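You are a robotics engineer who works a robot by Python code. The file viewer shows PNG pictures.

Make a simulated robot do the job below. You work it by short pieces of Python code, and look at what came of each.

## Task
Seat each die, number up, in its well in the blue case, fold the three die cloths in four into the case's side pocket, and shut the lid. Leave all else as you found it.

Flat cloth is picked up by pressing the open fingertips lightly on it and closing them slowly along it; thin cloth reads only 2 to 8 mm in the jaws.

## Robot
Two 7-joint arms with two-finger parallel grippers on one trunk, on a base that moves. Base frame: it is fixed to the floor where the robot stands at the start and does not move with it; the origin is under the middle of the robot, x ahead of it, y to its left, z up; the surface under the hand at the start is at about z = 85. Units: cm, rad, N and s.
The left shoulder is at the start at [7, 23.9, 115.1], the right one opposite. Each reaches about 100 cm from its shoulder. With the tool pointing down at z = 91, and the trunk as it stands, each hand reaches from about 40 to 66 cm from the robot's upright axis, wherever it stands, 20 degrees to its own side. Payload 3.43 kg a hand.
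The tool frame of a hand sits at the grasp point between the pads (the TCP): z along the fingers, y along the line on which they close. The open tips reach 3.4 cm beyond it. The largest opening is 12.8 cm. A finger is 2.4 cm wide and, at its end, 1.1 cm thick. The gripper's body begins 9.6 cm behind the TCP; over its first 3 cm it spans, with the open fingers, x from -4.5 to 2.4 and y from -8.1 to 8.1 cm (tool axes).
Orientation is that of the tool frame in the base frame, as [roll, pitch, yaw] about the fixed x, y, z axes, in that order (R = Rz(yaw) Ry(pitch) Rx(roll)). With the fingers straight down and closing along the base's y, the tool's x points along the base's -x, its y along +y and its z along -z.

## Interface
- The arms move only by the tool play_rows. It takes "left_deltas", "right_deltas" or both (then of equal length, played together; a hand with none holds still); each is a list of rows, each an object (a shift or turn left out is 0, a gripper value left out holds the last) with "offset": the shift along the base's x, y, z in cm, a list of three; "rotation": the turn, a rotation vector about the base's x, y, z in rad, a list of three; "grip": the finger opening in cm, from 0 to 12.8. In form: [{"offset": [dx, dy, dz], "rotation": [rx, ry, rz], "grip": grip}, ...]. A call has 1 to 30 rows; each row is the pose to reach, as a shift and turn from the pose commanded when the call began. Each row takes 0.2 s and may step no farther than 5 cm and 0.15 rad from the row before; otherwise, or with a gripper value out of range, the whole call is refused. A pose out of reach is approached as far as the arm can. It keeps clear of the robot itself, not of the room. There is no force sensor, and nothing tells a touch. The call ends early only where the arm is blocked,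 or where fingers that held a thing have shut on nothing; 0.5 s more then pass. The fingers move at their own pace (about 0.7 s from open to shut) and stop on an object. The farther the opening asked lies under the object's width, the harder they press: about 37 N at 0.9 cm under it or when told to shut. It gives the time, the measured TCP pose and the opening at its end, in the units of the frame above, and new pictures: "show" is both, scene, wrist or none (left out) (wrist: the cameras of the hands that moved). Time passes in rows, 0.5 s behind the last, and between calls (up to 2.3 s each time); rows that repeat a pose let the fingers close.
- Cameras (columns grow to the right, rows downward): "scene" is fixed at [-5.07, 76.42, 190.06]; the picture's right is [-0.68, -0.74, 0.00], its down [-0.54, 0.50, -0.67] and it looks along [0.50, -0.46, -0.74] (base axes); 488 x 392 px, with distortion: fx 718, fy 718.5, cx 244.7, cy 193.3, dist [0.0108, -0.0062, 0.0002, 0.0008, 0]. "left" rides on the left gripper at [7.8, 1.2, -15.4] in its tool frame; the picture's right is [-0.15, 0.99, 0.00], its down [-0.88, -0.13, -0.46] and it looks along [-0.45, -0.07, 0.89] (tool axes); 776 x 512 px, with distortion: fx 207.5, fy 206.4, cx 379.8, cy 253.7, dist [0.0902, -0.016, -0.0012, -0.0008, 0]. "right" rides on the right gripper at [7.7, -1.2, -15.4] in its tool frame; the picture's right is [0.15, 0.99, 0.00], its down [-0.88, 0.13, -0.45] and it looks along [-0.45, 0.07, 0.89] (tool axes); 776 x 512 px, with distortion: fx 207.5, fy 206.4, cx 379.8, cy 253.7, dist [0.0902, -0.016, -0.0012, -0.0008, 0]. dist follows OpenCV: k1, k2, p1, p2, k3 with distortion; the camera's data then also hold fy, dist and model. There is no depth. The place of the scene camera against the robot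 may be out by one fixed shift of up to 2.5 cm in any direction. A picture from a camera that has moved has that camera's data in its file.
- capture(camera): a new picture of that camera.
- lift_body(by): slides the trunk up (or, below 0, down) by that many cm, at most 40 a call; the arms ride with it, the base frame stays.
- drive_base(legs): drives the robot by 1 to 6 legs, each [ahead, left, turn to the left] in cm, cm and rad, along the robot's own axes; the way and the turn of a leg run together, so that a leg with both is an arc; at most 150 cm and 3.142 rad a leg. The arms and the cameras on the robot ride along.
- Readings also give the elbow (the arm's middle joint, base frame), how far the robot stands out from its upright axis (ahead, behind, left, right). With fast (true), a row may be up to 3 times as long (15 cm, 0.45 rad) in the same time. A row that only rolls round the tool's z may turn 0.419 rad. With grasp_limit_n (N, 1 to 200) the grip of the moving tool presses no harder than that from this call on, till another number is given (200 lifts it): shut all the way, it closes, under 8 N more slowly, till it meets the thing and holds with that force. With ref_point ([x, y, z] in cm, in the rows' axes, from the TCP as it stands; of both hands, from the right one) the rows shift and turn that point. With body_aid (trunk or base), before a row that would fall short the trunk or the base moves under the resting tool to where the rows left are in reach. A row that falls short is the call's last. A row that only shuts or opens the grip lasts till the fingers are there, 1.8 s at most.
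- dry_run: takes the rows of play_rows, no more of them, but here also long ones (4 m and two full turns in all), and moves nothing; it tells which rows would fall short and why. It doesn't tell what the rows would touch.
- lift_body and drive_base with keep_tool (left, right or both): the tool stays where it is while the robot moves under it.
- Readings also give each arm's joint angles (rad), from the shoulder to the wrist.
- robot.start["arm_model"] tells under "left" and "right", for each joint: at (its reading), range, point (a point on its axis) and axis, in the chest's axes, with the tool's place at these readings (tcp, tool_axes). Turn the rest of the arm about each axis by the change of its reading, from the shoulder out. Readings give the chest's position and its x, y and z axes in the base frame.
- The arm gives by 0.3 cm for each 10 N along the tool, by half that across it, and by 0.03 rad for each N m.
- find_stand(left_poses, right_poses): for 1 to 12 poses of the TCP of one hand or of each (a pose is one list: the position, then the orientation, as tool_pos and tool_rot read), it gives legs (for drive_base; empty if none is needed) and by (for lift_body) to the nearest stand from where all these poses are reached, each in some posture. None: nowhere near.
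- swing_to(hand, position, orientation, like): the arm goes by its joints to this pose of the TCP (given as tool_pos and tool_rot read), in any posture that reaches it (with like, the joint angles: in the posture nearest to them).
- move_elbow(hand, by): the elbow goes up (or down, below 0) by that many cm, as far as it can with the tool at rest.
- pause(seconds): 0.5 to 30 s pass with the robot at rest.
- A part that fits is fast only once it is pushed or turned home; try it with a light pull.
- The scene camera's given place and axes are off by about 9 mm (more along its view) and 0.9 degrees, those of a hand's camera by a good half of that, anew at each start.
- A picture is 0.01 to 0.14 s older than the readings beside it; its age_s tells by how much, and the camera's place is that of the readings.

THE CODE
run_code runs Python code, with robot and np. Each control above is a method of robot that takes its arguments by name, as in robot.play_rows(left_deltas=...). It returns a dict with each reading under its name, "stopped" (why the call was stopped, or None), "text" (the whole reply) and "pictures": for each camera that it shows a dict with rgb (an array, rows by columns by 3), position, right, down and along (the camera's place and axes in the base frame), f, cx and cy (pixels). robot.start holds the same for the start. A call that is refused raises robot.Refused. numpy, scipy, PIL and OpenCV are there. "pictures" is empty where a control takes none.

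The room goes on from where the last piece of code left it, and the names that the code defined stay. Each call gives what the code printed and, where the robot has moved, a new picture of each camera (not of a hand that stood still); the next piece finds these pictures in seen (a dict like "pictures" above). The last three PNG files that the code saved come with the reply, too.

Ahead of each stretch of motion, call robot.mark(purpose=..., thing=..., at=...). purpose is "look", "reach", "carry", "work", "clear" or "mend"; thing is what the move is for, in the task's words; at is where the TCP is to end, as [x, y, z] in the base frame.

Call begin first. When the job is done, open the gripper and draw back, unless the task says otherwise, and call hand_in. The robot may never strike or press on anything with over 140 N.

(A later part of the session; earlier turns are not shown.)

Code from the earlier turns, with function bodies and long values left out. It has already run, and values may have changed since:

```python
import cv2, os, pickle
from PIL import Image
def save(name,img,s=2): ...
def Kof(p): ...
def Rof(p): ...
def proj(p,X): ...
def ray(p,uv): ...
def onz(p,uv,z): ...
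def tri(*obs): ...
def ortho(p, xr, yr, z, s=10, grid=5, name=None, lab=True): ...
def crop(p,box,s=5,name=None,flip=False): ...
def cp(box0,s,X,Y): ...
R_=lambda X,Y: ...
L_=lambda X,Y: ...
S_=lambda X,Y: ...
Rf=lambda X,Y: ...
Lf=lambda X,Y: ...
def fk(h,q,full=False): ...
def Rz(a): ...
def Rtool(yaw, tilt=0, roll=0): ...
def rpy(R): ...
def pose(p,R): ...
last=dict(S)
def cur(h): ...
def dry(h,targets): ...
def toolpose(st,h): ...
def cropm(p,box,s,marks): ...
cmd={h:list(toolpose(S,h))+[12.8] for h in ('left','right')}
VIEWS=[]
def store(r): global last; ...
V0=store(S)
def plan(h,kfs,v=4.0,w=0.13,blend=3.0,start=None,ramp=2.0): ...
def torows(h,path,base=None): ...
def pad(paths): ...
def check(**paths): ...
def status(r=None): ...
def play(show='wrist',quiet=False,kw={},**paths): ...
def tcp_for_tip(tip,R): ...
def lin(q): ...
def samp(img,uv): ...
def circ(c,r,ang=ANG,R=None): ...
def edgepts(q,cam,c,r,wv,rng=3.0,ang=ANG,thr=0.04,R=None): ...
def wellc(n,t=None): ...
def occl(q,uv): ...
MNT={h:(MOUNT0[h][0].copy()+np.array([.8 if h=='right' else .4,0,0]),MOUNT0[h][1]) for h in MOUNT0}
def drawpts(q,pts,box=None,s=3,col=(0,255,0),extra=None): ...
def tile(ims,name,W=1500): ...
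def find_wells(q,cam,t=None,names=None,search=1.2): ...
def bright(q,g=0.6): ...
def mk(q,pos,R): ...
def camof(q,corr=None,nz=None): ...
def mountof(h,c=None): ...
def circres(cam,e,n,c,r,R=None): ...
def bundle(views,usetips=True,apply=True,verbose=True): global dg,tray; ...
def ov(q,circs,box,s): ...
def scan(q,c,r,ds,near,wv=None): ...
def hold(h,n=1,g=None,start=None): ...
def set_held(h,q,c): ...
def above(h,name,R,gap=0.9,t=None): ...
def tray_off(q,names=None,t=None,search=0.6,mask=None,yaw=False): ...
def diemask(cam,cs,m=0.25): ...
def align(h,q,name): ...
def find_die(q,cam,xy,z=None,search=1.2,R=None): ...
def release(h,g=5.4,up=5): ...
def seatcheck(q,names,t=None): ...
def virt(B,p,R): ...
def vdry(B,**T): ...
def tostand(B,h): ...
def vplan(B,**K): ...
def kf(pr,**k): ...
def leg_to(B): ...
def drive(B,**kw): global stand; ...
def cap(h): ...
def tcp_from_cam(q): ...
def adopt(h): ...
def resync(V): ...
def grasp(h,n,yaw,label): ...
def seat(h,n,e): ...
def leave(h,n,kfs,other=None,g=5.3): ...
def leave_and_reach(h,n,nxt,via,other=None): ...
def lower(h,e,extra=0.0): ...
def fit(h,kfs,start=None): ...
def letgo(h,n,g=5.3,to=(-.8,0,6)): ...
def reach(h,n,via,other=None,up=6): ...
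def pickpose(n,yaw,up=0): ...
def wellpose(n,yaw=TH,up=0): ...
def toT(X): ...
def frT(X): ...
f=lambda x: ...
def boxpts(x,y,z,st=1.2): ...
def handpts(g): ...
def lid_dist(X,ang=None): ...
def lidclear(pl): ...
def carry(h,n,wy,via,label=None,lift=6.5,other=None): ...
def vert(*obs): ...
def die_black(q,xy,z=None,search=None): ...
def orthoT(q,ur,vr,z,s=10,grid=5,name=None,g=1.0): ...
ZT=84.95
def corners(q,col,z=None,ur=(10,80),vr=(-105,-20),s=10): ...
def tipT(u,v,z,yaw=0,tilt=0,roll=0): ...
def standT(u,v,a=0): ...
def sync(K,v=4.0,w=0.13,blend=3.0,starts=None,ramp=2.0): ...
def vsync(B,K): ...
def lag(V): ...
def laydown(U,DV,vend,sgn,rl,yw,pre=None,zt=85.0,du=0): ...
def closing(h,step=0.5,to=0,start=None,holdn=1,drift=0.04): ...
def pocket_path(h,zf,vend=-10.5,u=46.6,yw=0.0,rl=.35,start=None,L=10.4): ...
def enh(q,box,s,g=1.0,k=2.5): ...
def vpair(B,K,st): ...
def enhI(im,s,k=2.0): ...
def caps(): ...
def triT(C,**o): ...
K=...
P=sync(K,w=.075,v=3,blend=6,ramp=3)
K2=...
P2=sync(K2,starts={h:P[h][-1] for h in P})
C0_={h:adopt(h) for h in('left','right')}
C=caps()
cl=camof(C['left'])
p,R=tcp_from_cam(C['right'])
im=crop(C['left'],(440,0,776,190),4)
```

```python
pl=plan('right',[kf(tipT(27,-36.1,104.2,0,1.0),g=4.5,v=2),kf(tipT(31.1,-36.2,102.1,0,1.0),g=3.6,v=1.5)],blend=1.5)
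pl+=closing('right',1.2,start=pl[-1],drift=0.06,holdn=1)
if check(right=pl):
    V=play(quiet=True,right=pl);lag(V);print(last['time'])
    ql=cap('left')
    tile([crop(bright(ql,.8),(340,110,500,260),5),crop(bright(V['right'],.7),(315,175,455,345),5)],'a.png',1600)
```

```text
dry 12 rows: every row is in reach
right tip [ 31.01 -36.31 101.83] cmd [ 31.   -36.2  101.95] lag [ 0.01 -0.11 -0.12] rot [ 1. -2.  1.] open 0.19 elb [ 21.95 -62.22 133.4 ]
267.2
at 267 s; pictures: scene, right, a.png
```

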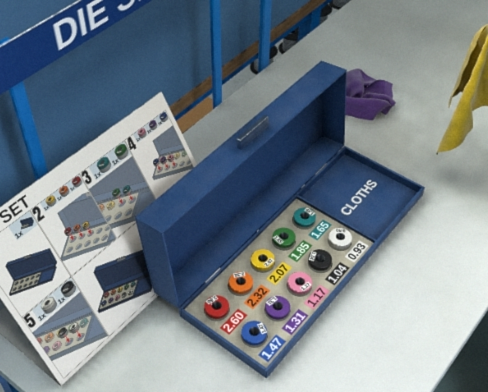

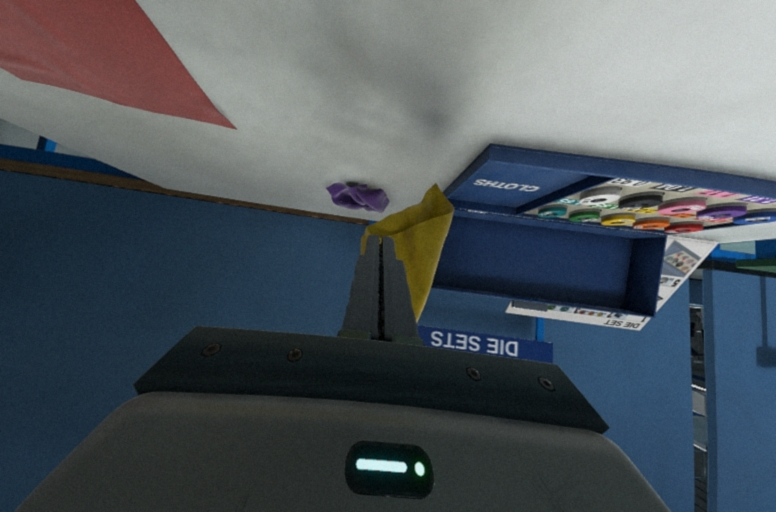

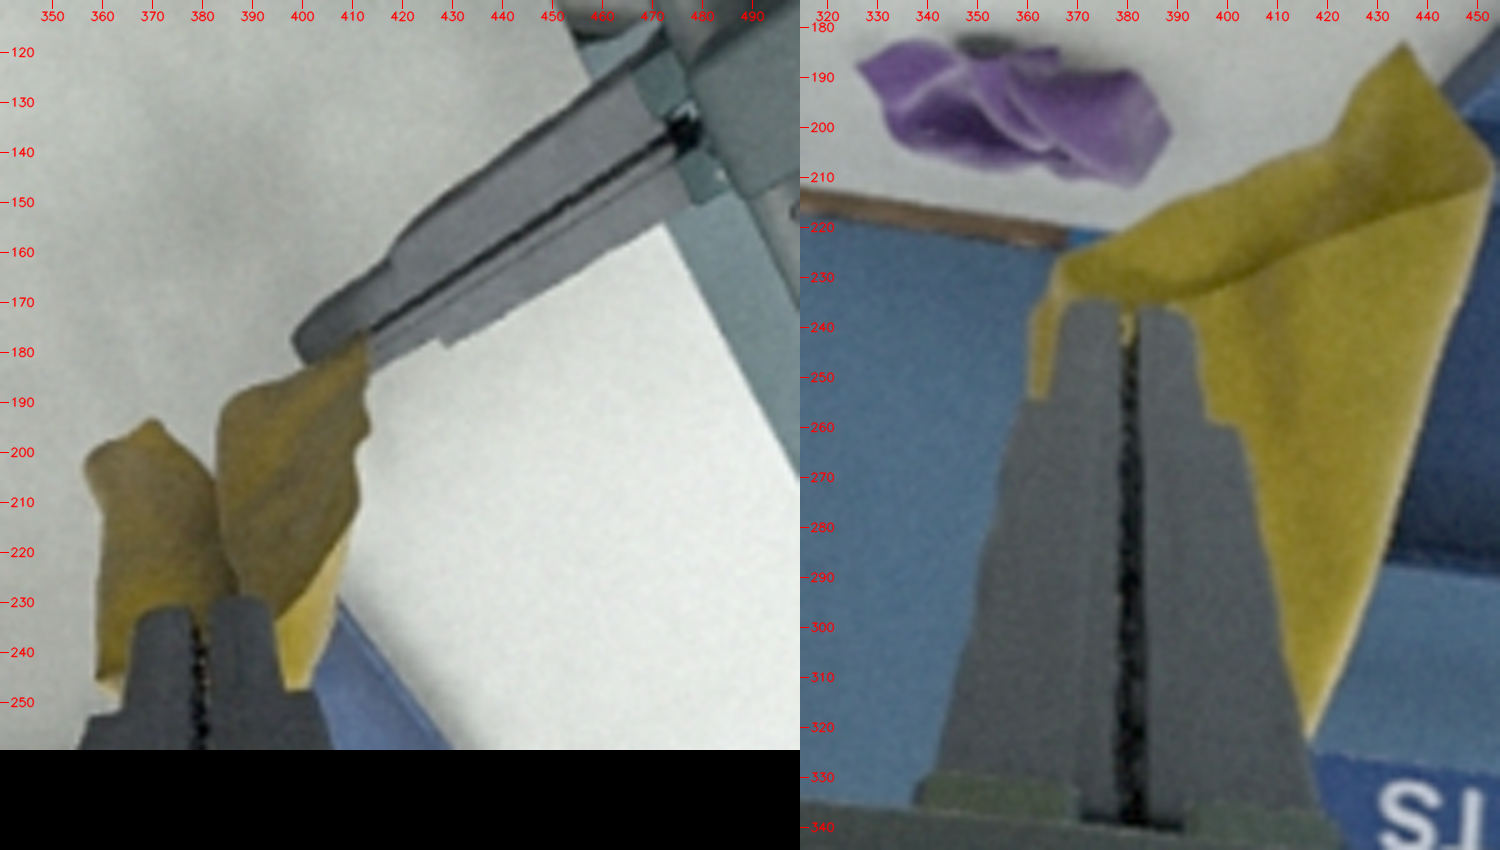

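```python
K={'left':[kf(tipT(40.5,-32,116,2.1,0)),kf(tipT(42.5,-27,109,np.pi,0))],'right':[kf(tipT(24,-32,107,0,.5)),kf(tipT(21,-27,110.5,0,0))]}
P=sync(K,w=.125,v=2.5,blend=5,ramp=3)
print(max(np.linalg.norm((a[0]+3.4*a[1][:,2])-(b[0]+3.4*b[1][:,2])) for a,b in zip(P['left'],P['right'])),lidclear(P['left']))
if check(**P):
    robot.mark(purpose='mend',thing='yellow die cloth',at=list(map(float,P['left'][-1][0])))
    V=play(quiet=True,**P);lag(V);print(last['time'])
    qs=cap('scene')
    tile([crop(bright(V['left'],.8),(300,140,460,330),4),crop(bright(V['right'],.8),(300,140,460,330),4),crop(qs,(380,20,488,260),4)],'a.png',1800)
```

```text
21.552262062252307 15.072824743019781
dry 20 rows: every row is in reach
right tip [ 20.93 -27.11 110.5 ] cmd [ 21.  -27.  110.5] lag [-0.07 -0.11  0.  ] rot [2. 0. 1.] open 0.19 elb [ 21.33 -60.92 133.1 ]
left tip [ 42.35 -27.48 108.98] cmd [ 42.5 -27.  109. ] lag [-0.15 -0.48 -0.02] rot [-5.  5. -3.] open 0.19 elb [ 14.66  -7.59 137.8 ]
271.6
at 273 s; pictures: scene, right, left, a.png
```

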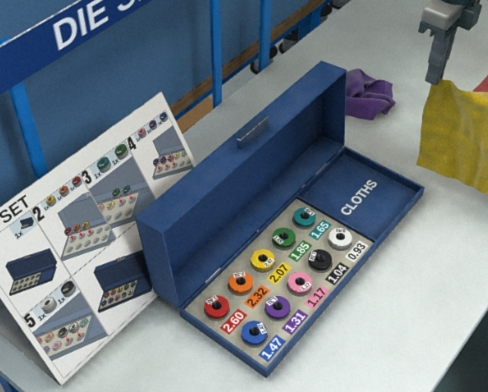

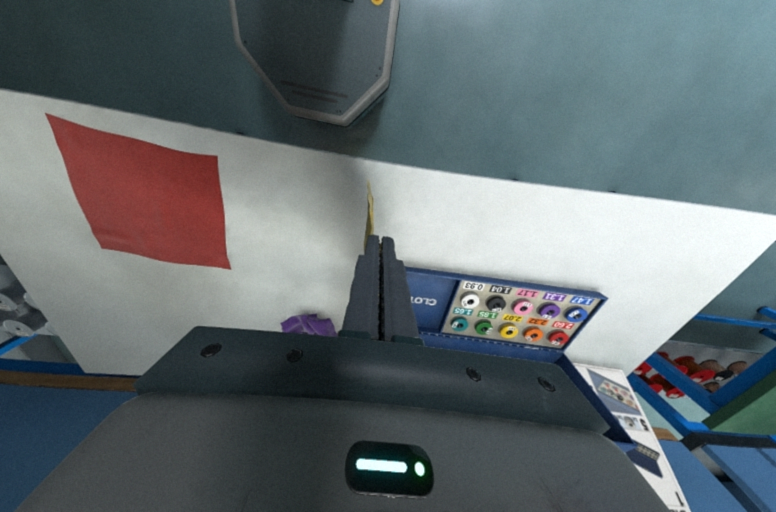

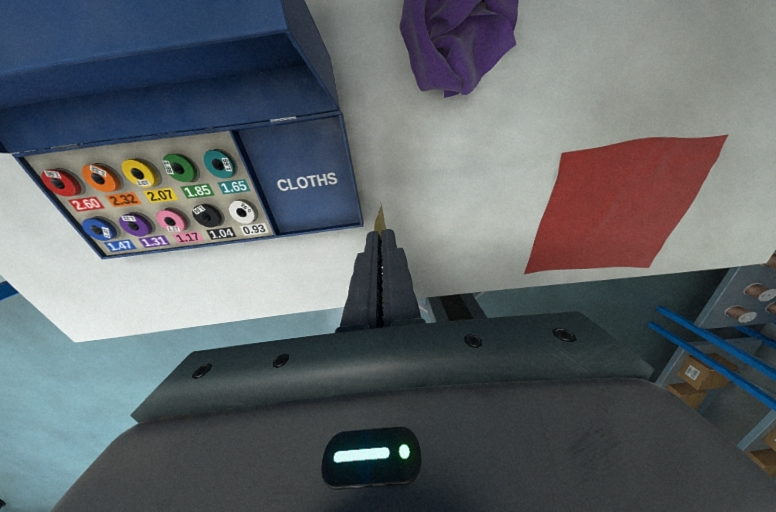

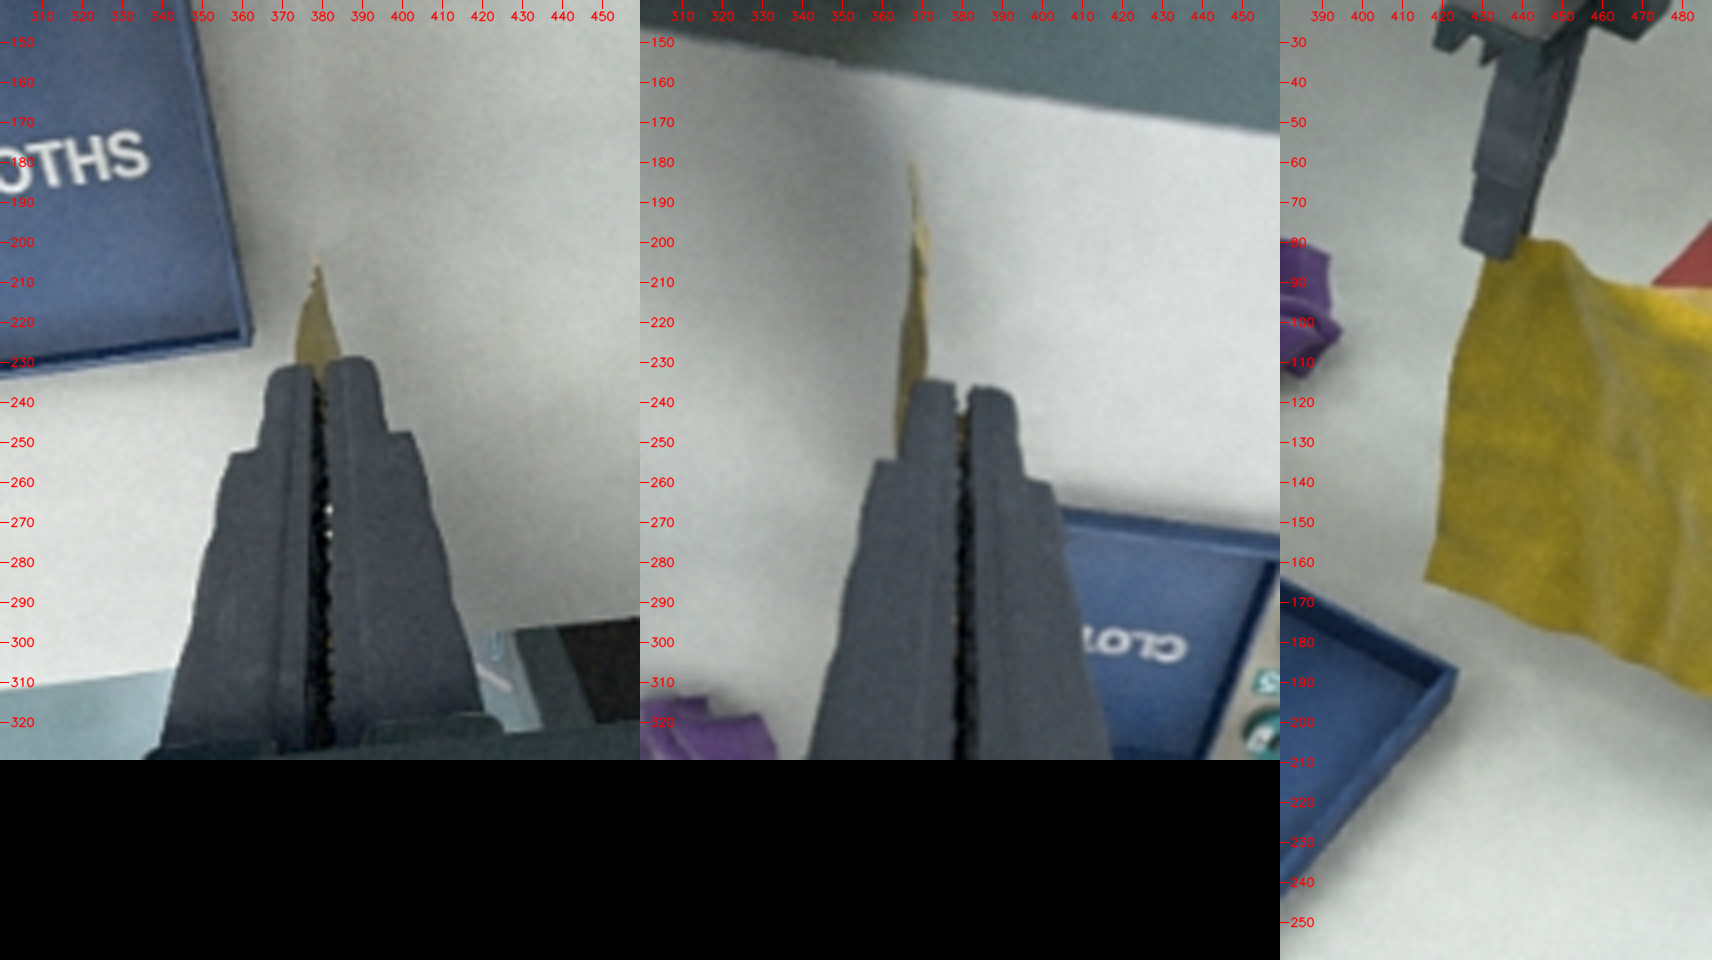

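```python
pi=np.pi
K={'left':[kf(tipT(43.2,-28.3,106,pi),v=1.6),kf(tipT(43.2,-38,98,pi),v=2),kf(tipT(43.2,-49,87.5,pi),v=2),kf(tipT(43.2,-50.8,85.5,pi),v=1)],
   'right':[kf(tipT(20.5,-28.8,107.8,0),v=1.6),kf(tipT(20.5,-39.3,99,0,0,.15),v=2),kf(tipT(20.5,-51,88,0,0,.32),v=2),kf(tipT(20.5,-53,85.95,0,0,.35),v=1)]}
P=sync(K,blend=2)
K2={'left':[kf(tipT(43.2,-50.8,85.1,pi),v=.4,b=0),kf(tipT(43.2,-52.4,85.1,pi),g=3.4,v=.5,b=0),kf(tipT(43.2,-52.4,87,pi),v=1.2),kf(tipT(43,-50,93,pi-.1),v=2.5),kf(tipT(37,-34,96,2.1,-.06),g=5),kf(tipT(32,-32,96,pi/2,-.12))],
    'right':[kf(tipT(20.5,-53.1,85.95,0,0,.35),v=.4,b=0),kf(tipT(20.5,-54.3,86.3,0,0,.35),g=2.5,v=.5,b=0),kf(tipT(20.5,-57,87,0,0,.32),v=1.2),kf(tipT(20.5,-58,93,-.1,0,.1),v=2.5),kf(tipT(26,-58,96,-1.05,-.06),g=5),kf(tipT(31.5,-56,96,-pi/2,-.12))]}
P2=sync(K2,starts={h:P[h][-1] for h in P},blend=1.5,ramp=1.5,w=.14)
if check(**P) and check(**{h:P[h]+P2[h] for h in P}):
    robot.mark(purpose='mend',thing='yellow die cloth',at=list(map(float,P['left'][-1][0])))
    V=play(quiet=True,**P);lag(V);print(last['time'])
    tile([orthoT(V['left'],(16,50),(-60,-24),ZT+.2,20,2),orthoT(V['right'],(16,50),(-60,-24),ZT+.2,20,2)],'a.png')
```

```text
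dry 23 rows: every row is in reach
dry 44 rows: every row is in reach
right tip [ 20.42 -53.15  86.  ] cmd [ 20.5  -53.    85.95] lag [-0.08 -0.15  0.05] rot [-1.  3.  0.] open 0.19 elb [ 27.05 -95.2  115.3 ]
left tip [ 43.11 -51.31  85.53] cmd [ 43.2 -50.8  85.5] lag [-0.09 -0.51  0.03] rot [-9.  3.  3.] open 0.19 elb [ 27.46 -25.13 128.71]
278.2
at 278 s; pictures: scene, right, left, a.png
```

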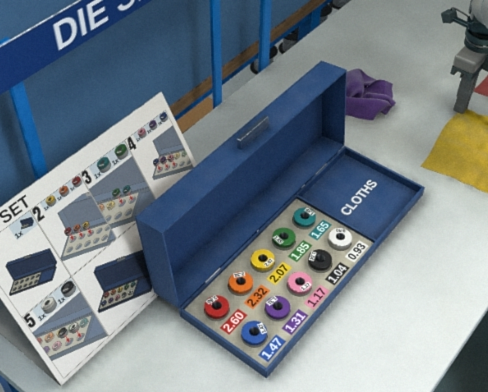

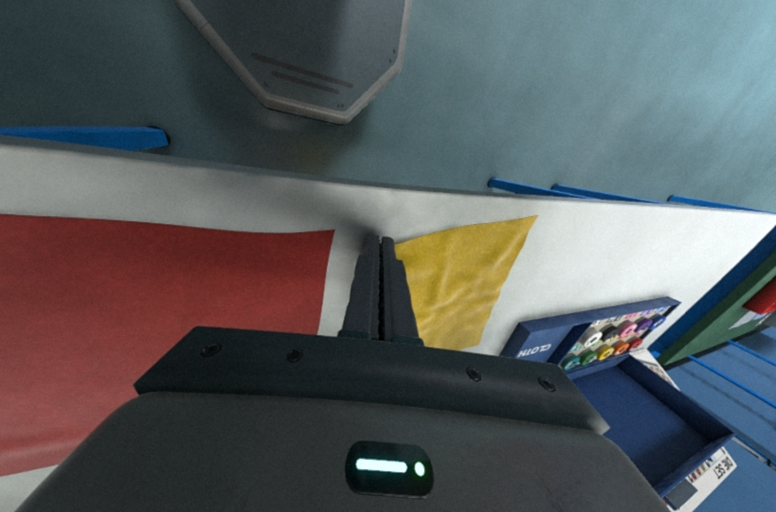

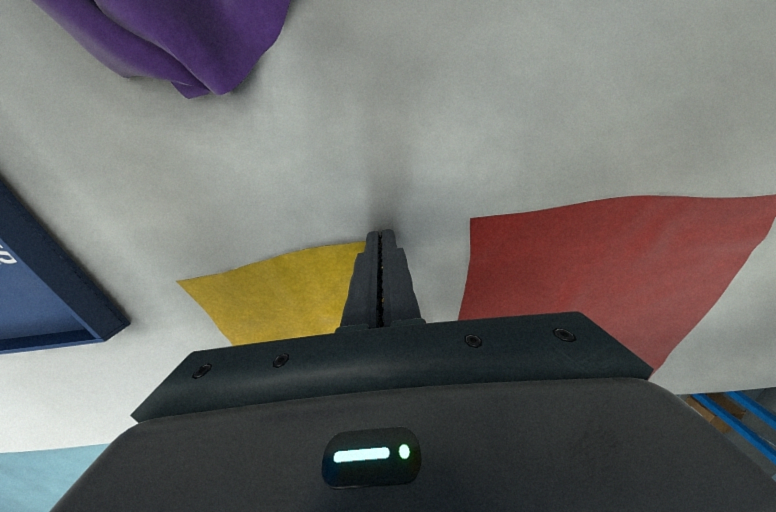

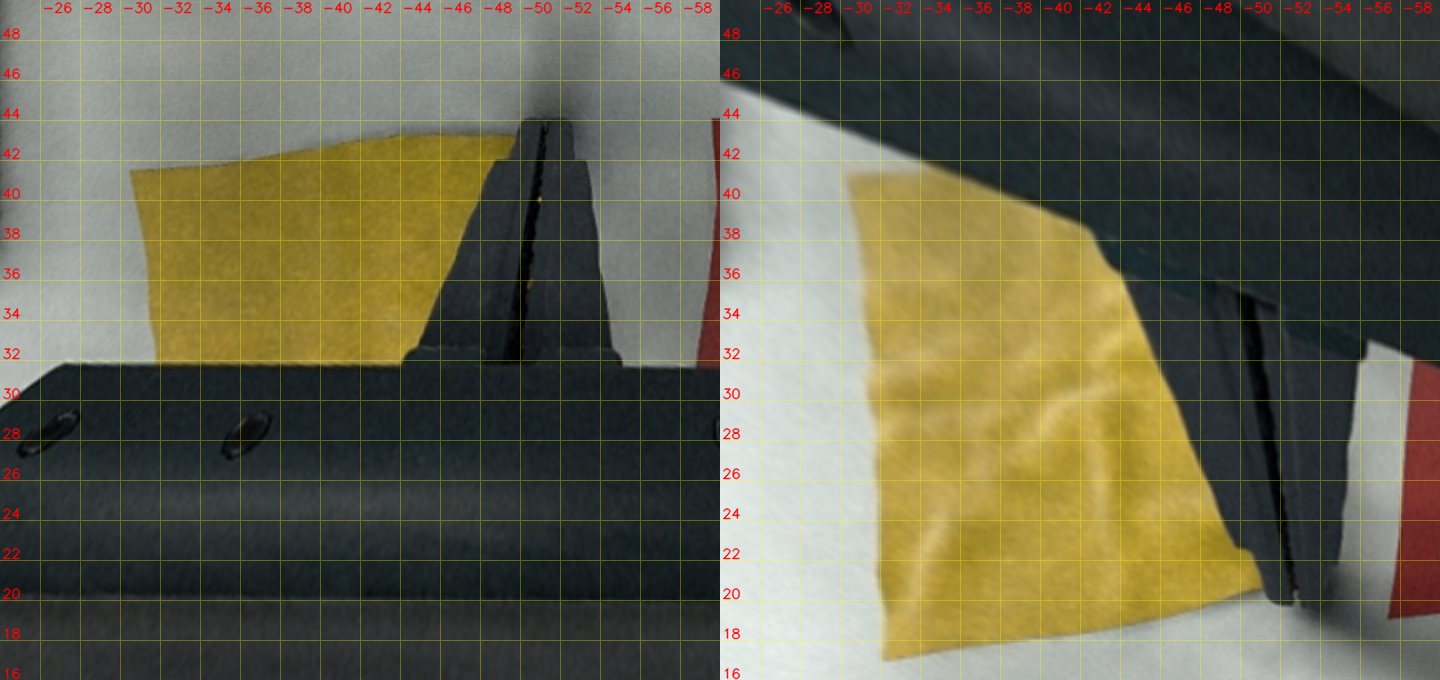

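```python
K2={'left':[kf(tipT(43.3,-50.8,85.1,pi),v=.6,b=0),kf(tipT(43.3,-52.4,85.1,pi),g=3.4,v=.5,b=0),kf(tipT(43.3,-52.4,87,pi),v=1.2),kf(tipT(43,-50,93,pi-.1),v=2.5),kf(tipT(37,-34,96,2.1,-.06),g=5),kf(tipT(30.5,-32,96,pi/2,-.12))],
    'right':[kf(tipT(18.8,-53.3,85.95,0,0,.35),v=.6,b=0),kf(tipT(18.8,-54.5,86.3,0,0,.35),g=2.5,v=.5,b=0),kf(tipT(18.8,-57,87,0,0,.32),v=1.2),kf(tipT(19.5,-58,93,-.1,0,.1),v=2.5),kf(tipT(25,-58,96,-1.05,-.06),g=5),kf(tipT(30.5,-56,96,-pi/2,-.12))]}
P2=sync(K2,blend=1.5,ramp=1.5,w=.14)
if check(**P2):
    robot.mark(purpose='clear',thing='yellow die cloth',at=list(map(float,P2['left'][-1][0])))
    V=play(quiet=True,**P2);lag(V);print(last['time'])
    tile([orthoT(V['left'],(14,48),(-60,-26),ZT+.2,21,2),orthoT(V['right'],(14,48),(-60,-26),ZT+.2,21,2)],'a.png')
    for sp,t in ((21.5,0),(21.5,-.04),(21.5,-.08),(21.5,-.12),(17,0),(14,0)):
        print(sp,t,end=' ');check(**sync({'left':[kf(tipT(30.5,-44+sp/2,86,pi/2,t))],'right':[kf(tipT(30.5,-44-sp/2,86,-pi/2,t))]}))
```

```text
dry 23 rows: every row is in reach
right tip [ 30.61 -56.06  96.09] cmd [ 30.5 -56.   96. ] lag [ 0.11 -0.06  0.09] rot [-2. -5.  1.] open 4.87 elb [ 26.01 -92.62 127.4 ]
left tip [ 30.24 -32.29  96.05] cmd [ 30.5 -32.   96. ] lag [-0.26 -0.29  0.05] rot [-2.  6.  2.] open 4.87 elb [ 13.21  -0.21 128.9 ]
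284.1
21.5 0 dry 5 rows: every row is in reach
21.5 -0.04 dry 5 rows: every row is in reach
21.5 -0.08 dry 5 rows: every row is in reach
21.5 -0.12 dry 5 rows: every row is in reach
17 0 dry 5 rows: every row is in reach
14 0 dry 5 rows: every row is in reach
at 284 s; pictures: scene, right, left, a.png
```

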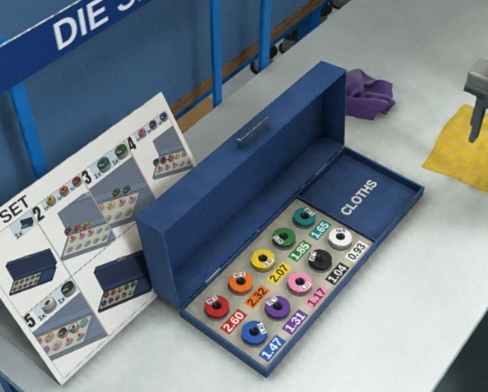

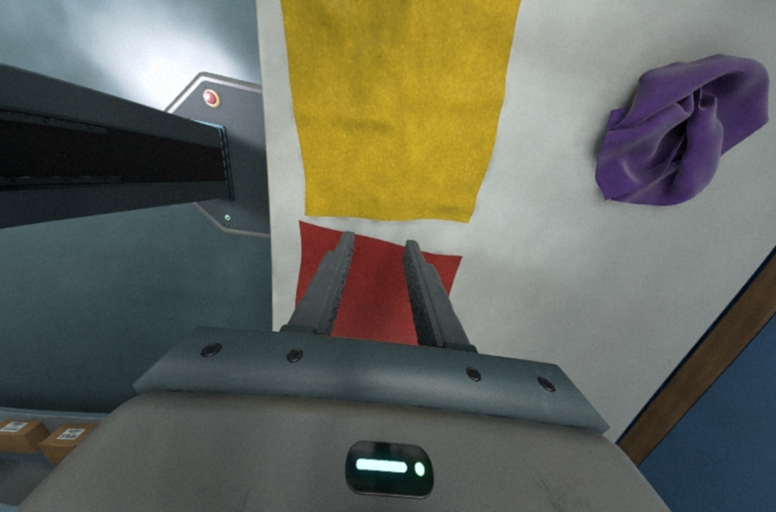

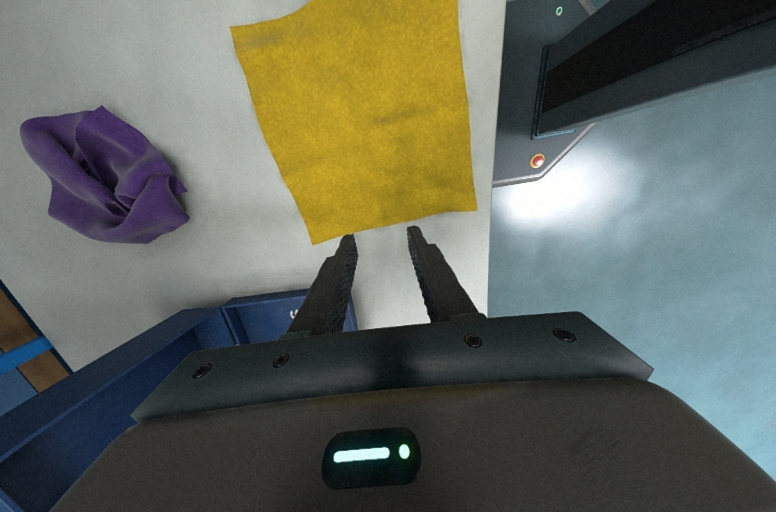

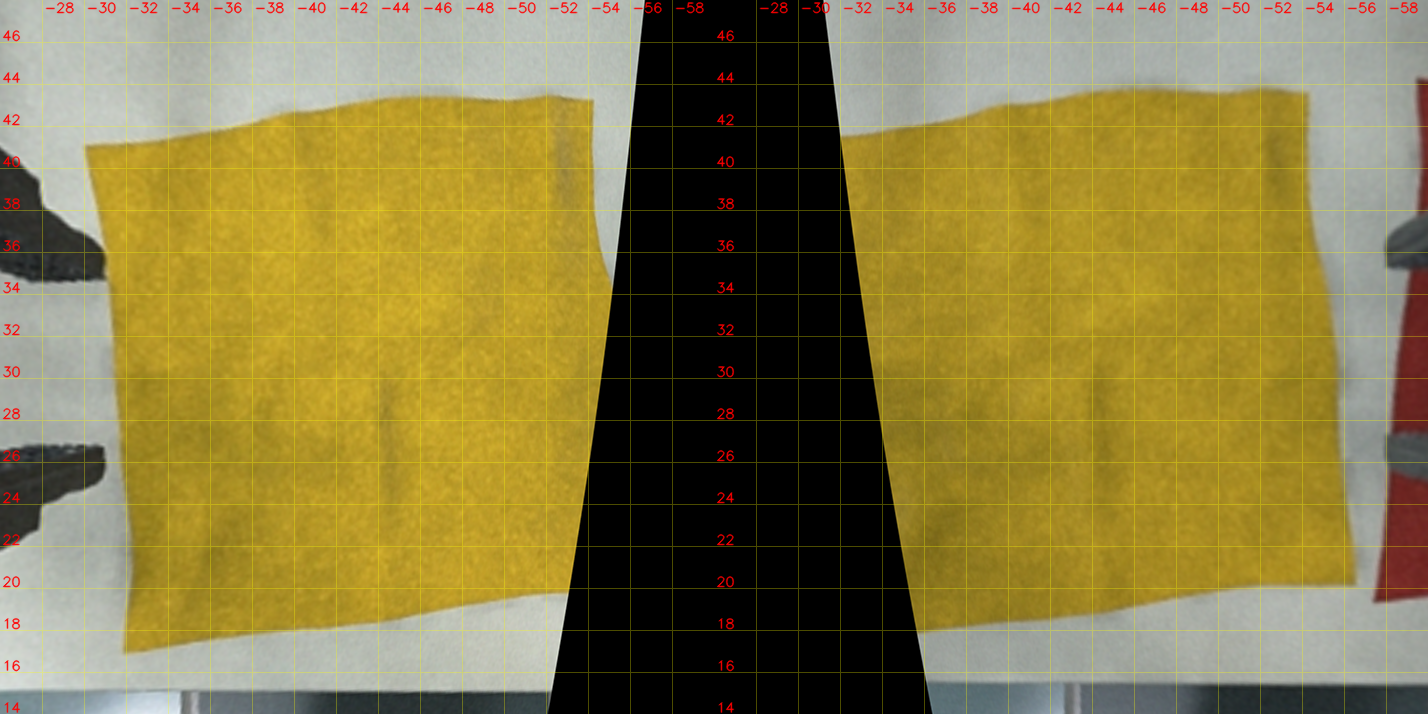

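```python
def handmodel_edges():
    E=[]
    def box(x,y,z,R=np.eye(3),t=np.zeros(3),col=(0,255,0)):
        C_=np.array([[a,b,c] for a in x for b in y for c in z])@R.T+t
        for i in range(8):
            for j in (1,2,4):
                if not i&j: E.append((C_[i],C_[i|j],col))
    return E,box
def showhand(q,h,p,R,box_,s,cam=(1.9,1.9,(-3.2,0))):
    E,box=handmodel_edges();t,Rm=MNT[h]
    box((-2.4,2.4),(-8.1,8.1),(-16,-9.6));box((-4.5,-2.4),(-2,2),(-15,-9.6),col=(0,255,255))
    box((-cam[0],cam[0]),(-cam[1],cam[1]),cam[2],Rm.T,t,(255,0,0))
    box((-3.3,3.3),(-3.3,3.3),(-20,-16),col=(255,255,0))
    im=crop(q,box_,s);c=camof(q)
    for a,b,col in E:
        u=(proj(c,np.array([a,b])@R.T+p)-box_[:2]+.5)*s
        cv2.line(im,tuple(int(x) for x in u[0]),tuple(int(x) for x in u[1]),col,1,cv2.LINE_AA)
    return im
sc=[q for q in VIEWS if q['h']=='scene'];print([(q['id'],q['t']) for q in sc])
def lastview(h,i): return [q for q in VIEWS[:i] if q['h']==h][-1]
ims=[showhand(V0['scene'],'left',*tcp_from_cam(V0['left']),(170,60,280,190),6)]
for q in sc[1:]:
    p,R=tcp_from_cam(lastview('left',q['id']));u=proj(camof(q),p-15*R[:,2]+3*R[:,0]).astype(int)
    if 45<u[0]<445 and 50<u[1]<340 and len(ims)<4: ims.append(showhand(q,'left',p,R,(u[0]-50,u[1]-50,min(488,u[0]+55),u[1]+50),6))
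tile(ims,'a.png')
```

```text
[(0, 0.0), (11, 18.1), (59, 173.6), (78, 233.7), (81, 240.2), (84, 242.9), (87, 247.8), (89, 252.6), (93, 252.6), (98, 263.2), (103, 271.6)]
at 284 s; pictures: a.png
```

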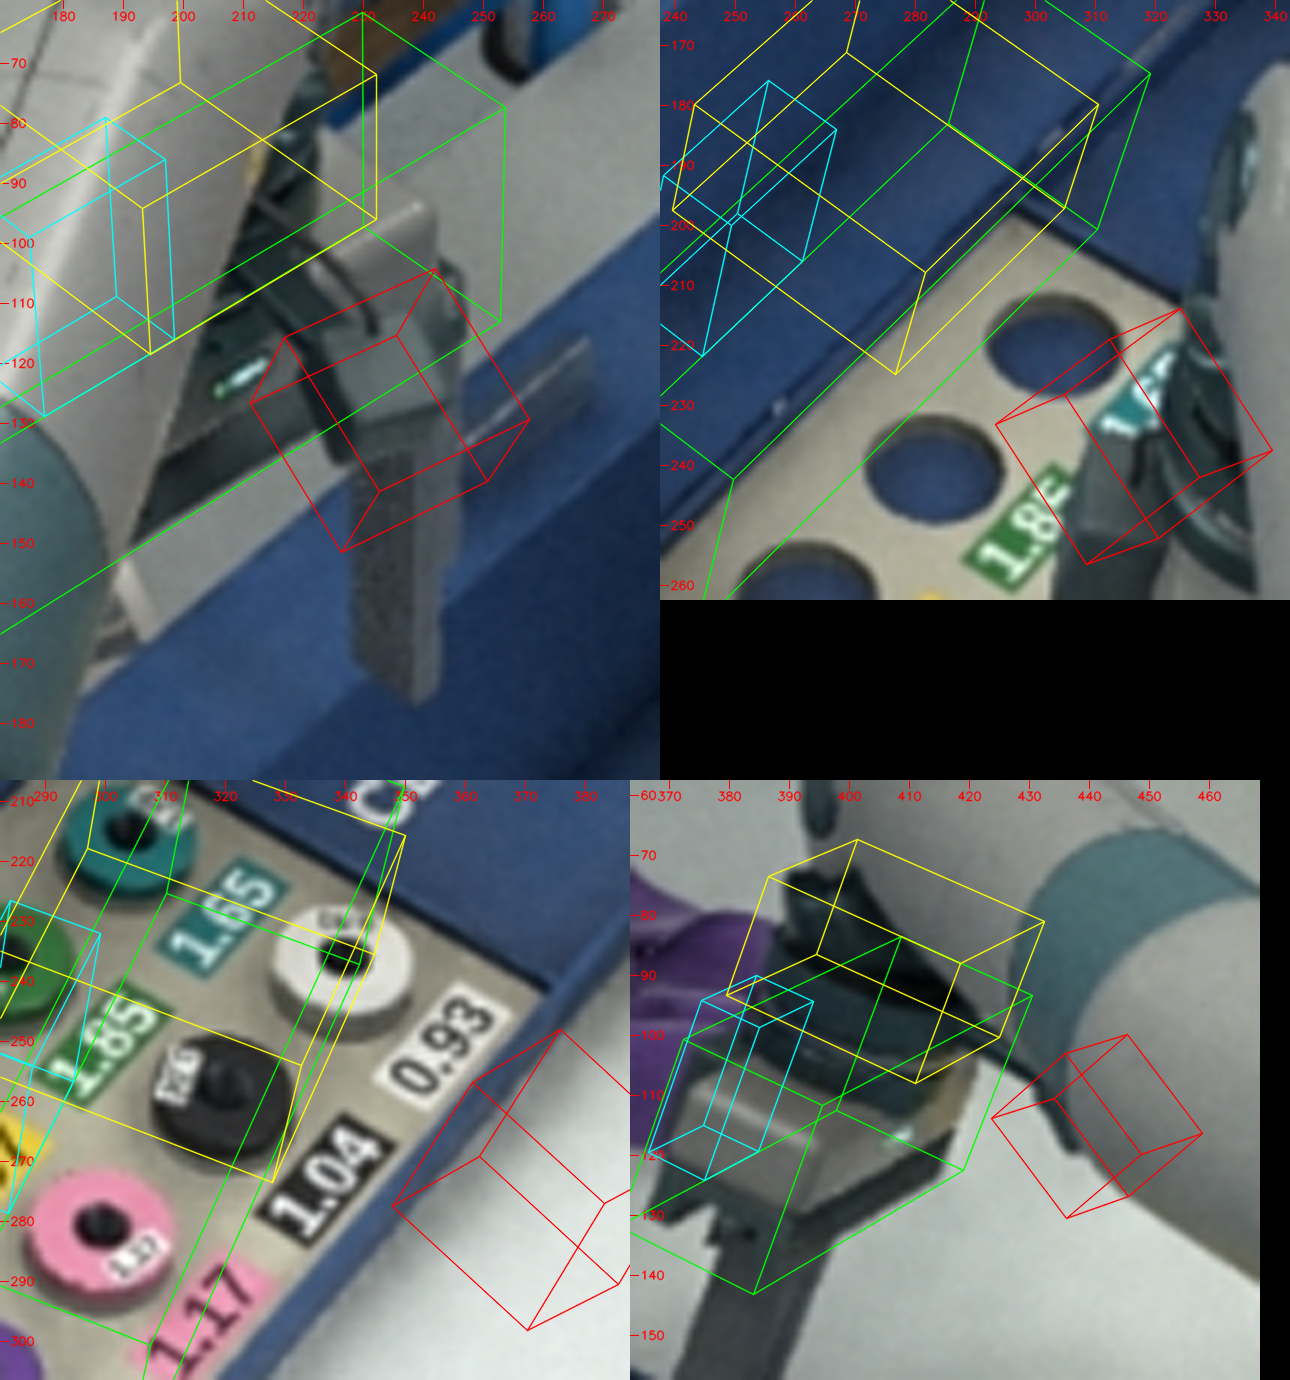

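```python
from scipy.spatial import cKDTree
def handpts(g,h='left'):
    P=[boxpts((-2.5,2.5),(-8.2,8.2),(-15.2,-9.6),1.0),boxpts((-4.5,-2.4),(-2.1,2.1),(-15,-9.6),1.0),boxpts((3,10.2),(-2.7,2.7),(-18.8,-14.6),.9)]
    a=np.linspace(0,2*np.pi,24)
    P+=[np.stack([3.5*np.cos(a),3.5*np.sin(a),0*a+z],1) for z in np.arange(-20,-14.9,1)]
    P+=[np.stack([4.8*np.cos(b)*np.cos(a),4.8*np.cos(b)*np.sin(a),0*a-23.6+4.8*np.sin(b)],1) for b in np.linspace(-1.4,1.4,11)]
    for s in(-1,1):
        P.append(boxpts((-1.2,1.2),sorted((s*g/2,s*(g/2+1.1))),(0,3.4),.8));P.append(boxpts((-1.2,1.2),sorted((s*g/2,s*(g/2+1.9))),(-9.6,0),1))
    return np.concatenate(P)
def handclear(P):
    P,_=pad(P);o=[]
    for (p,R,g),(p2,R2,g2) in zip(P['left'],P['right']):
        o.append(cKDTree(handpts(g)@R.T+p).query(handpts(g2)@R2.T+p2)[0].min())
    return round(float(min(o)),2)
def safe(P,hc=1.2,lc=1.5):
    Q=dict(P)
    for h in cmd:
        if h not in Q: Q[h]=[tuple(cmd[h])]
    a=handclear(Q);b=min(lidclear(p) for p in P.values());print('hands',a,'lid %.1f'%b,end=' ')
    return check(**P) and a>hc and b>lc
def press(pts,zc=84.9,g=5.0,via=None):
    K={h:(via[h] if via else [])+[kf(tipT(u,v,88,yw,tl),g=g),kf(tipT(u,v,zc+.8+abs(tl)*1.2,yw,tl),v=1.5,b=0),kf(tipT(u,v,zc+abs(tl)*1.2,yw,tl),v=.4)] for h,(u,v,yw,tl) in pts.items()}
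    return sync(K)
def close2(hs,n=8):
    return {h:closing(h,cmd[h][2]/n+1e-6,drift=0.06) for h in hs}
PT={'left':(29.45,-32.6,pi/2+.1,-.08),'right':(31.6,-54.2,-pi/2+.1,-.08)}
P=press(PT)
if safe(P):
    robot.mark(purpose='reach',thing='yellow die cloth',at=list(map(float,P['left'][-1][0])))
    V=play(quiet=True,**P);lag(V);print(last['time'])
    robot.mark(purpose='work',thing='yellow die cloth',at=list(map(float,P['left'][-1][0])))
    V=play(quiet=True,**close2(PT));lag(V);print(last['time'])
```

```text
hands 4.25 lid 20.4 dry 8 rows: every row is in reach
right tip [ 31.69 -54.21  85.23] cmd [ 31.6 -54.2  85. ] lag [ 0.09 -0.01  0.24] rot [-4. -3.  2.] open 4.87 elb [ 28.56 -88.95 121.  ]
left tip [ 29.18 -32.9   85.21] cmd [ 29.45 -32.6   85.  ] lag [-0.27 -0.3   0.21] rot [ 2.  1. -3.] open 4.87 elb [ 16.63  -1.72 124.8 ]
286.0
right tip [ 31.65 -53.79  85.27] cmd [ 31.55 -53.72  85.03] lag [ 0.1  -0.07  0.23] rot [-4. -5.  3.] open 0.74 elb [ 28.62 -88.57 120.9 ]
left tip [ 29.21 -33.36  85.22] cmd [ 29.5  -33.08  85.03] lag [-0.28 -0.28  0.18] rot [6. 3. 1.] open 0.24 elb [ 17.06  -2.18 124.8 ]
294.4
at 294 s; pictures: scene, right, left
```

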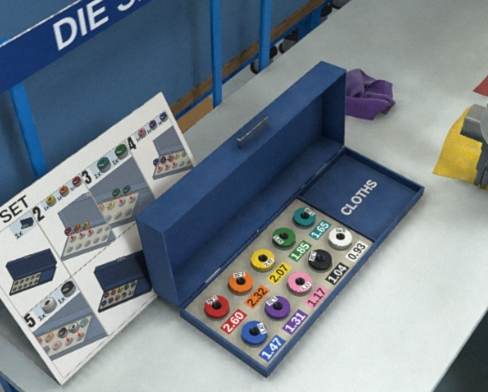

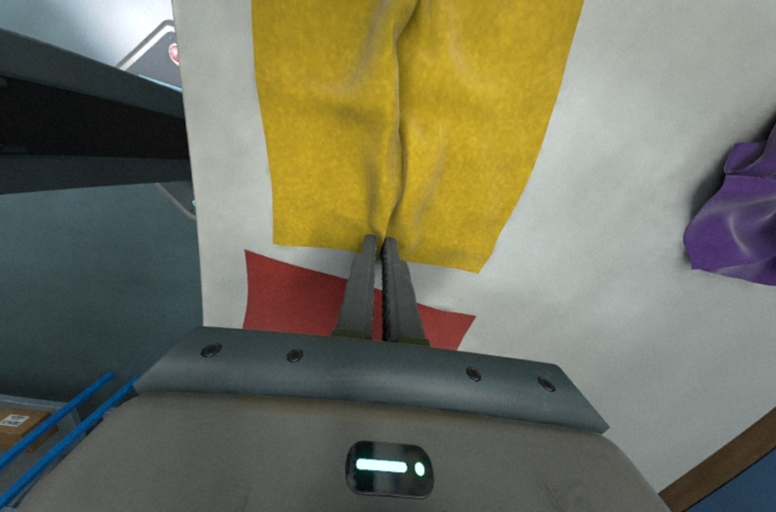

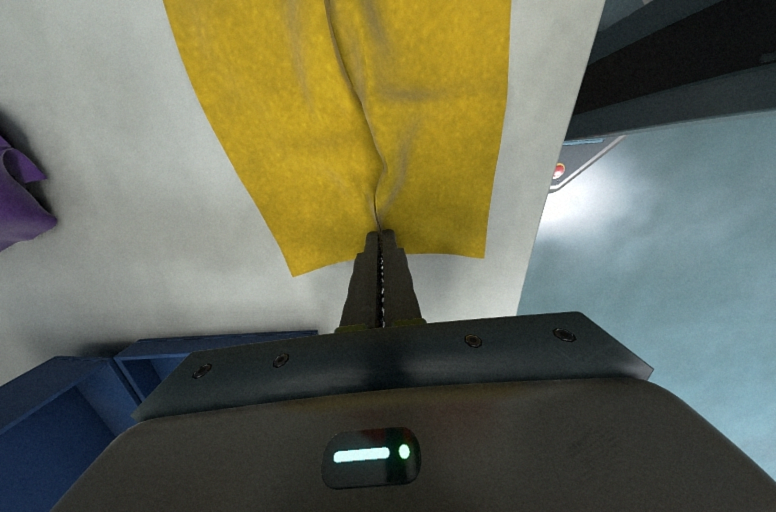

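```python
import inspect
status()
```

```text
left [ 33.86 -28.38  88.61] err [-0.04 -0.17  0.19] [8. 2. 1.] open 0.24 q [ 1.94  0.82 -2.14  2.19 -1.52  1.12 -0.18] elb [17.2, 0.3, 124.8]
right [ 39.   -48.92  88.63] err [-0.04 -0.05  0.21] [-2. -4.  3.] open 0.74 q [ 1.73  0.28 -1.84  1.91 -1.5   1.23 -0.08] elb [41.1, -83.51, 120.9]
t 294.4 base [-11.49, -58.05, 0.142] chest [-11.29, -57.61, 115.2] stopped None
at 294 s; pictures: none, as the robot has not moved
```

```python
C=caps()
from PIL import Image
Image.fromarray(C['left']['rgb']).save('l.png');Image.fromarray(C['right']['rgb']).save('r.png');Image.fromarray(C['scene']['rgb']).resize((976,784)).save('s.png')
```

```text
at 294 s; pictures: l.png, r.png, s.png
```

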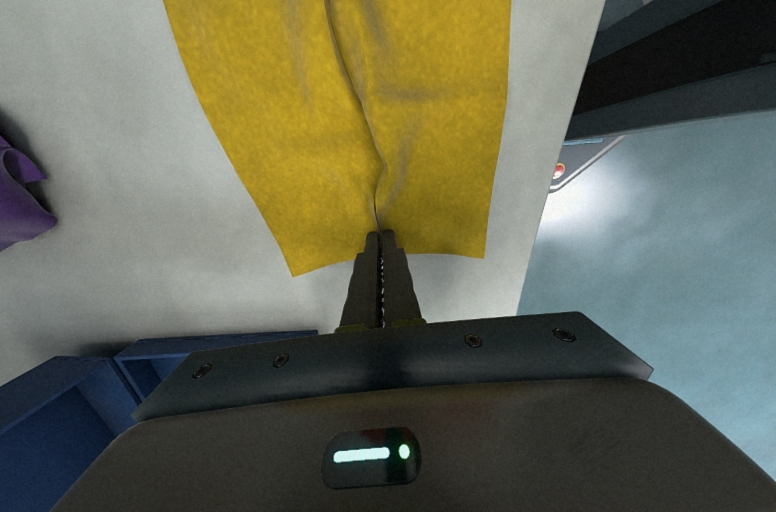

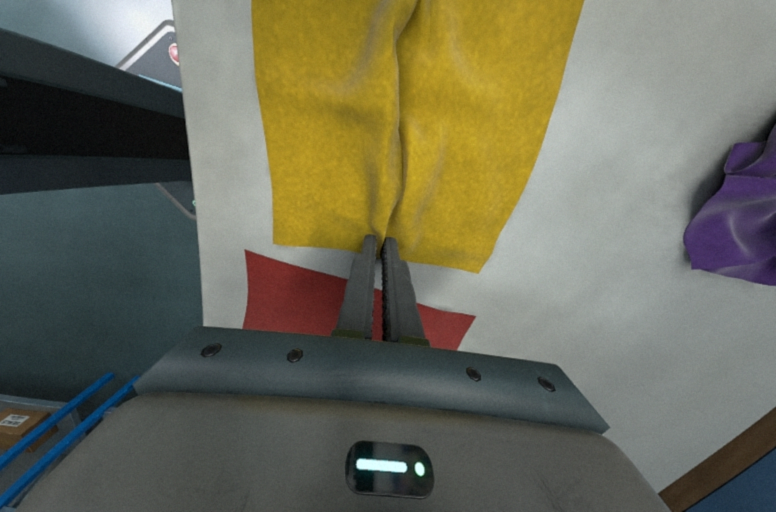

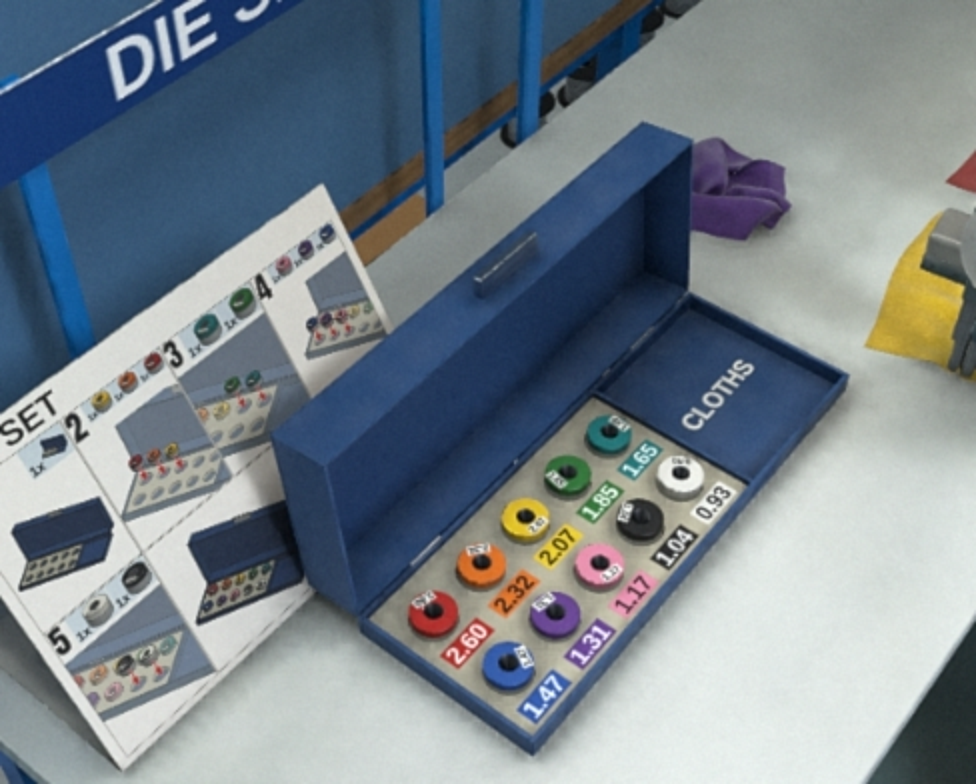

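```python
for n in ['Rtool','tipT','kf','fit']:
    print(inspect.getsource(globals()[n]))
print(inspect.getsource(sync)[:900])
a=orthoT(C['left'],(12,48),(-62,-26),ZT+.1,16,5);b=orthoT(C['right'],(12,48),(-62,-26),ZT+.1,16,5)
tile([a,b],'a.png')
for h in cmd: print(h,toT(cmd[h][0]+3.4*cmd[h][1][:,2]))
lag({h:C[h] for h in ('left','right')})
```

```text
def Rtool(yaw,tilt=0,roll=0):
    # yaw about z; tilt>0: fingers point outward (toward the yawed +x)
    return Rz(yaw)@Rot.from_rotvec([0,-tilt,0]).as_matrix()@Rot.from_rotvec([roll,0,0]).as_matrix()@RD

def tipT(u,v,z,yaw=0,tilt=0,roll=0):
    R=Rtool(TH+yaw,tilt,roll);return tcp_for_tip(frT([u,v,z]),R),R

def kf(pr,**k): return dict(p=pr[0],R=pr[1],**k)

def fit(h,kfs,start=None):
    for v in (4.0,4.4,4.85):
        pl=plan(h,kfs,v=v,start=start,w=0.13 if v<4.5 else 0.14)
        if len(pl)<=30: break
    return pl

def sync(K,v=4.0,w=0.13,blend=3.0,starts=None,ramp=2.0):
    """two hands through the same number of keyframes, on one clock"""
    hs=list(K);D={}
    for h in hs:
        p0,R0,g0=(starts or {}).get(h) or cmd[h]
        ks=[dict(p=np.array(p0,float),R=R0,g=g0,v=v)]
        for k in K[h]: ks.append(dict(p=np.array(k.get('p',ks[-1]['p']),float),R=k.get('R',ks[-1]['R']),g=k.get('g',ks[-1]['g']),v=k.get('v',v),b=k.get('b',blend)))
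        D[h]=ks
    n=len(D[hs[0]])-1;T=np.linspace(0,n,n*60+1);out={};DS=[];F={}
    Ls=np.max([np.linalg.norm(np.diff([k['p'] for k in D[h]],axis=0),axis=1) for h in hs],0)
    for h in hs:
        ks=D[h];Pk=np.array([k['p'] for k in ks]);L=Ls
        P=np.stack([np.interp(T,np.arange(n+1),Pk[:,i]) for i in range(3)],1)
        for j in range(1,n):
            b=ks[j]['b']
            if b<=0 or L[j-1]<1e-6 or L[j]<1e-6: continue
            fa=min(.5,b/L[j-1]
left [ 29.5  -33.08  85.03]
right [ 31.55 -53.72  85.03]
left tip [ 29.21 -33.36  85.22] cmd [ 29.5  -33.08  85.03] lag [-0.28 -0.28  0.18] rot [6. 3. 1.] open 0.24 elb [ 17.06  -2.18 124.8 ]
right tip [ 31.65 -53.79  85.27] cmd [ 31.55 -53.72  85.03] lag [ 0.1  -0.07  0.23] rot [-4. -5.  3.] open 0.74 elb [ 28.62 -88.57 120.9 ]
at 294 s; pictures: a.png
```

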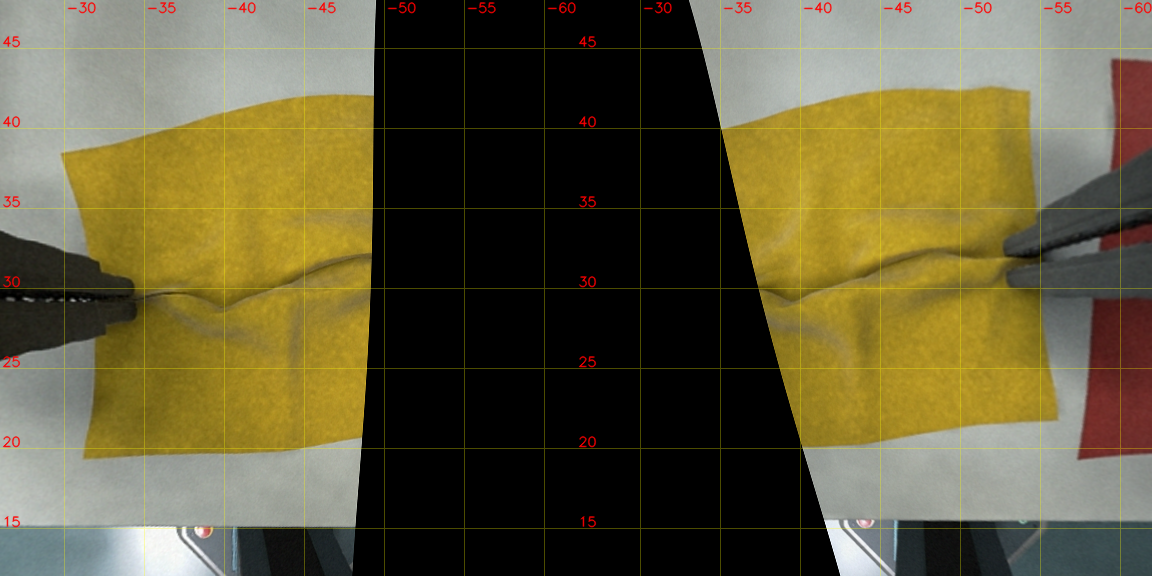

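```python
robot.mark(purpose='work',thing='yellow die cloth',at=list(tipT(30,-32.5,97.3,pi/2,-.08)[0]))
K={'left':[kf(tipT(29.6,-32.8,88,pi/2+.08,-.08),v=1.5),kf(tipT(30.2,-32.4,97.3,pi/2,-.08),v=2.5)],
   'right':[kf(tipT(31.3,-54.0,88,-pi/2+.08,-.08),v=1.5),kf(tipT(29.9,-54.5,97.3,-pi/2,-.08),v=2.5)]}
P=sync(K)
if safe(P):
    V=play(quiet=True,**P);lag(V)
```

```text
hands 3.36 lid 20.7 dry 8 rows: every row is in reach
right tip [ 30.06 -54.52  97.34] cmd [ 29.9 -54.5  97.3] lag [ 0.16 -0.02  0.04] rot [-5. -6.  0.] open 0.19 elb [ 26.28 -90.03 129.  ]
left tip [ 29.94 -32.69  97.34] cmd [ 30.2 -32.4  97.3] lag [-0.26 -0.29  0.04] rot [-1.  4. -1.] open 0.24 elb [ 13.64  -1.38 130.5 ]
at 297 s; pictures: scene, right, left
```

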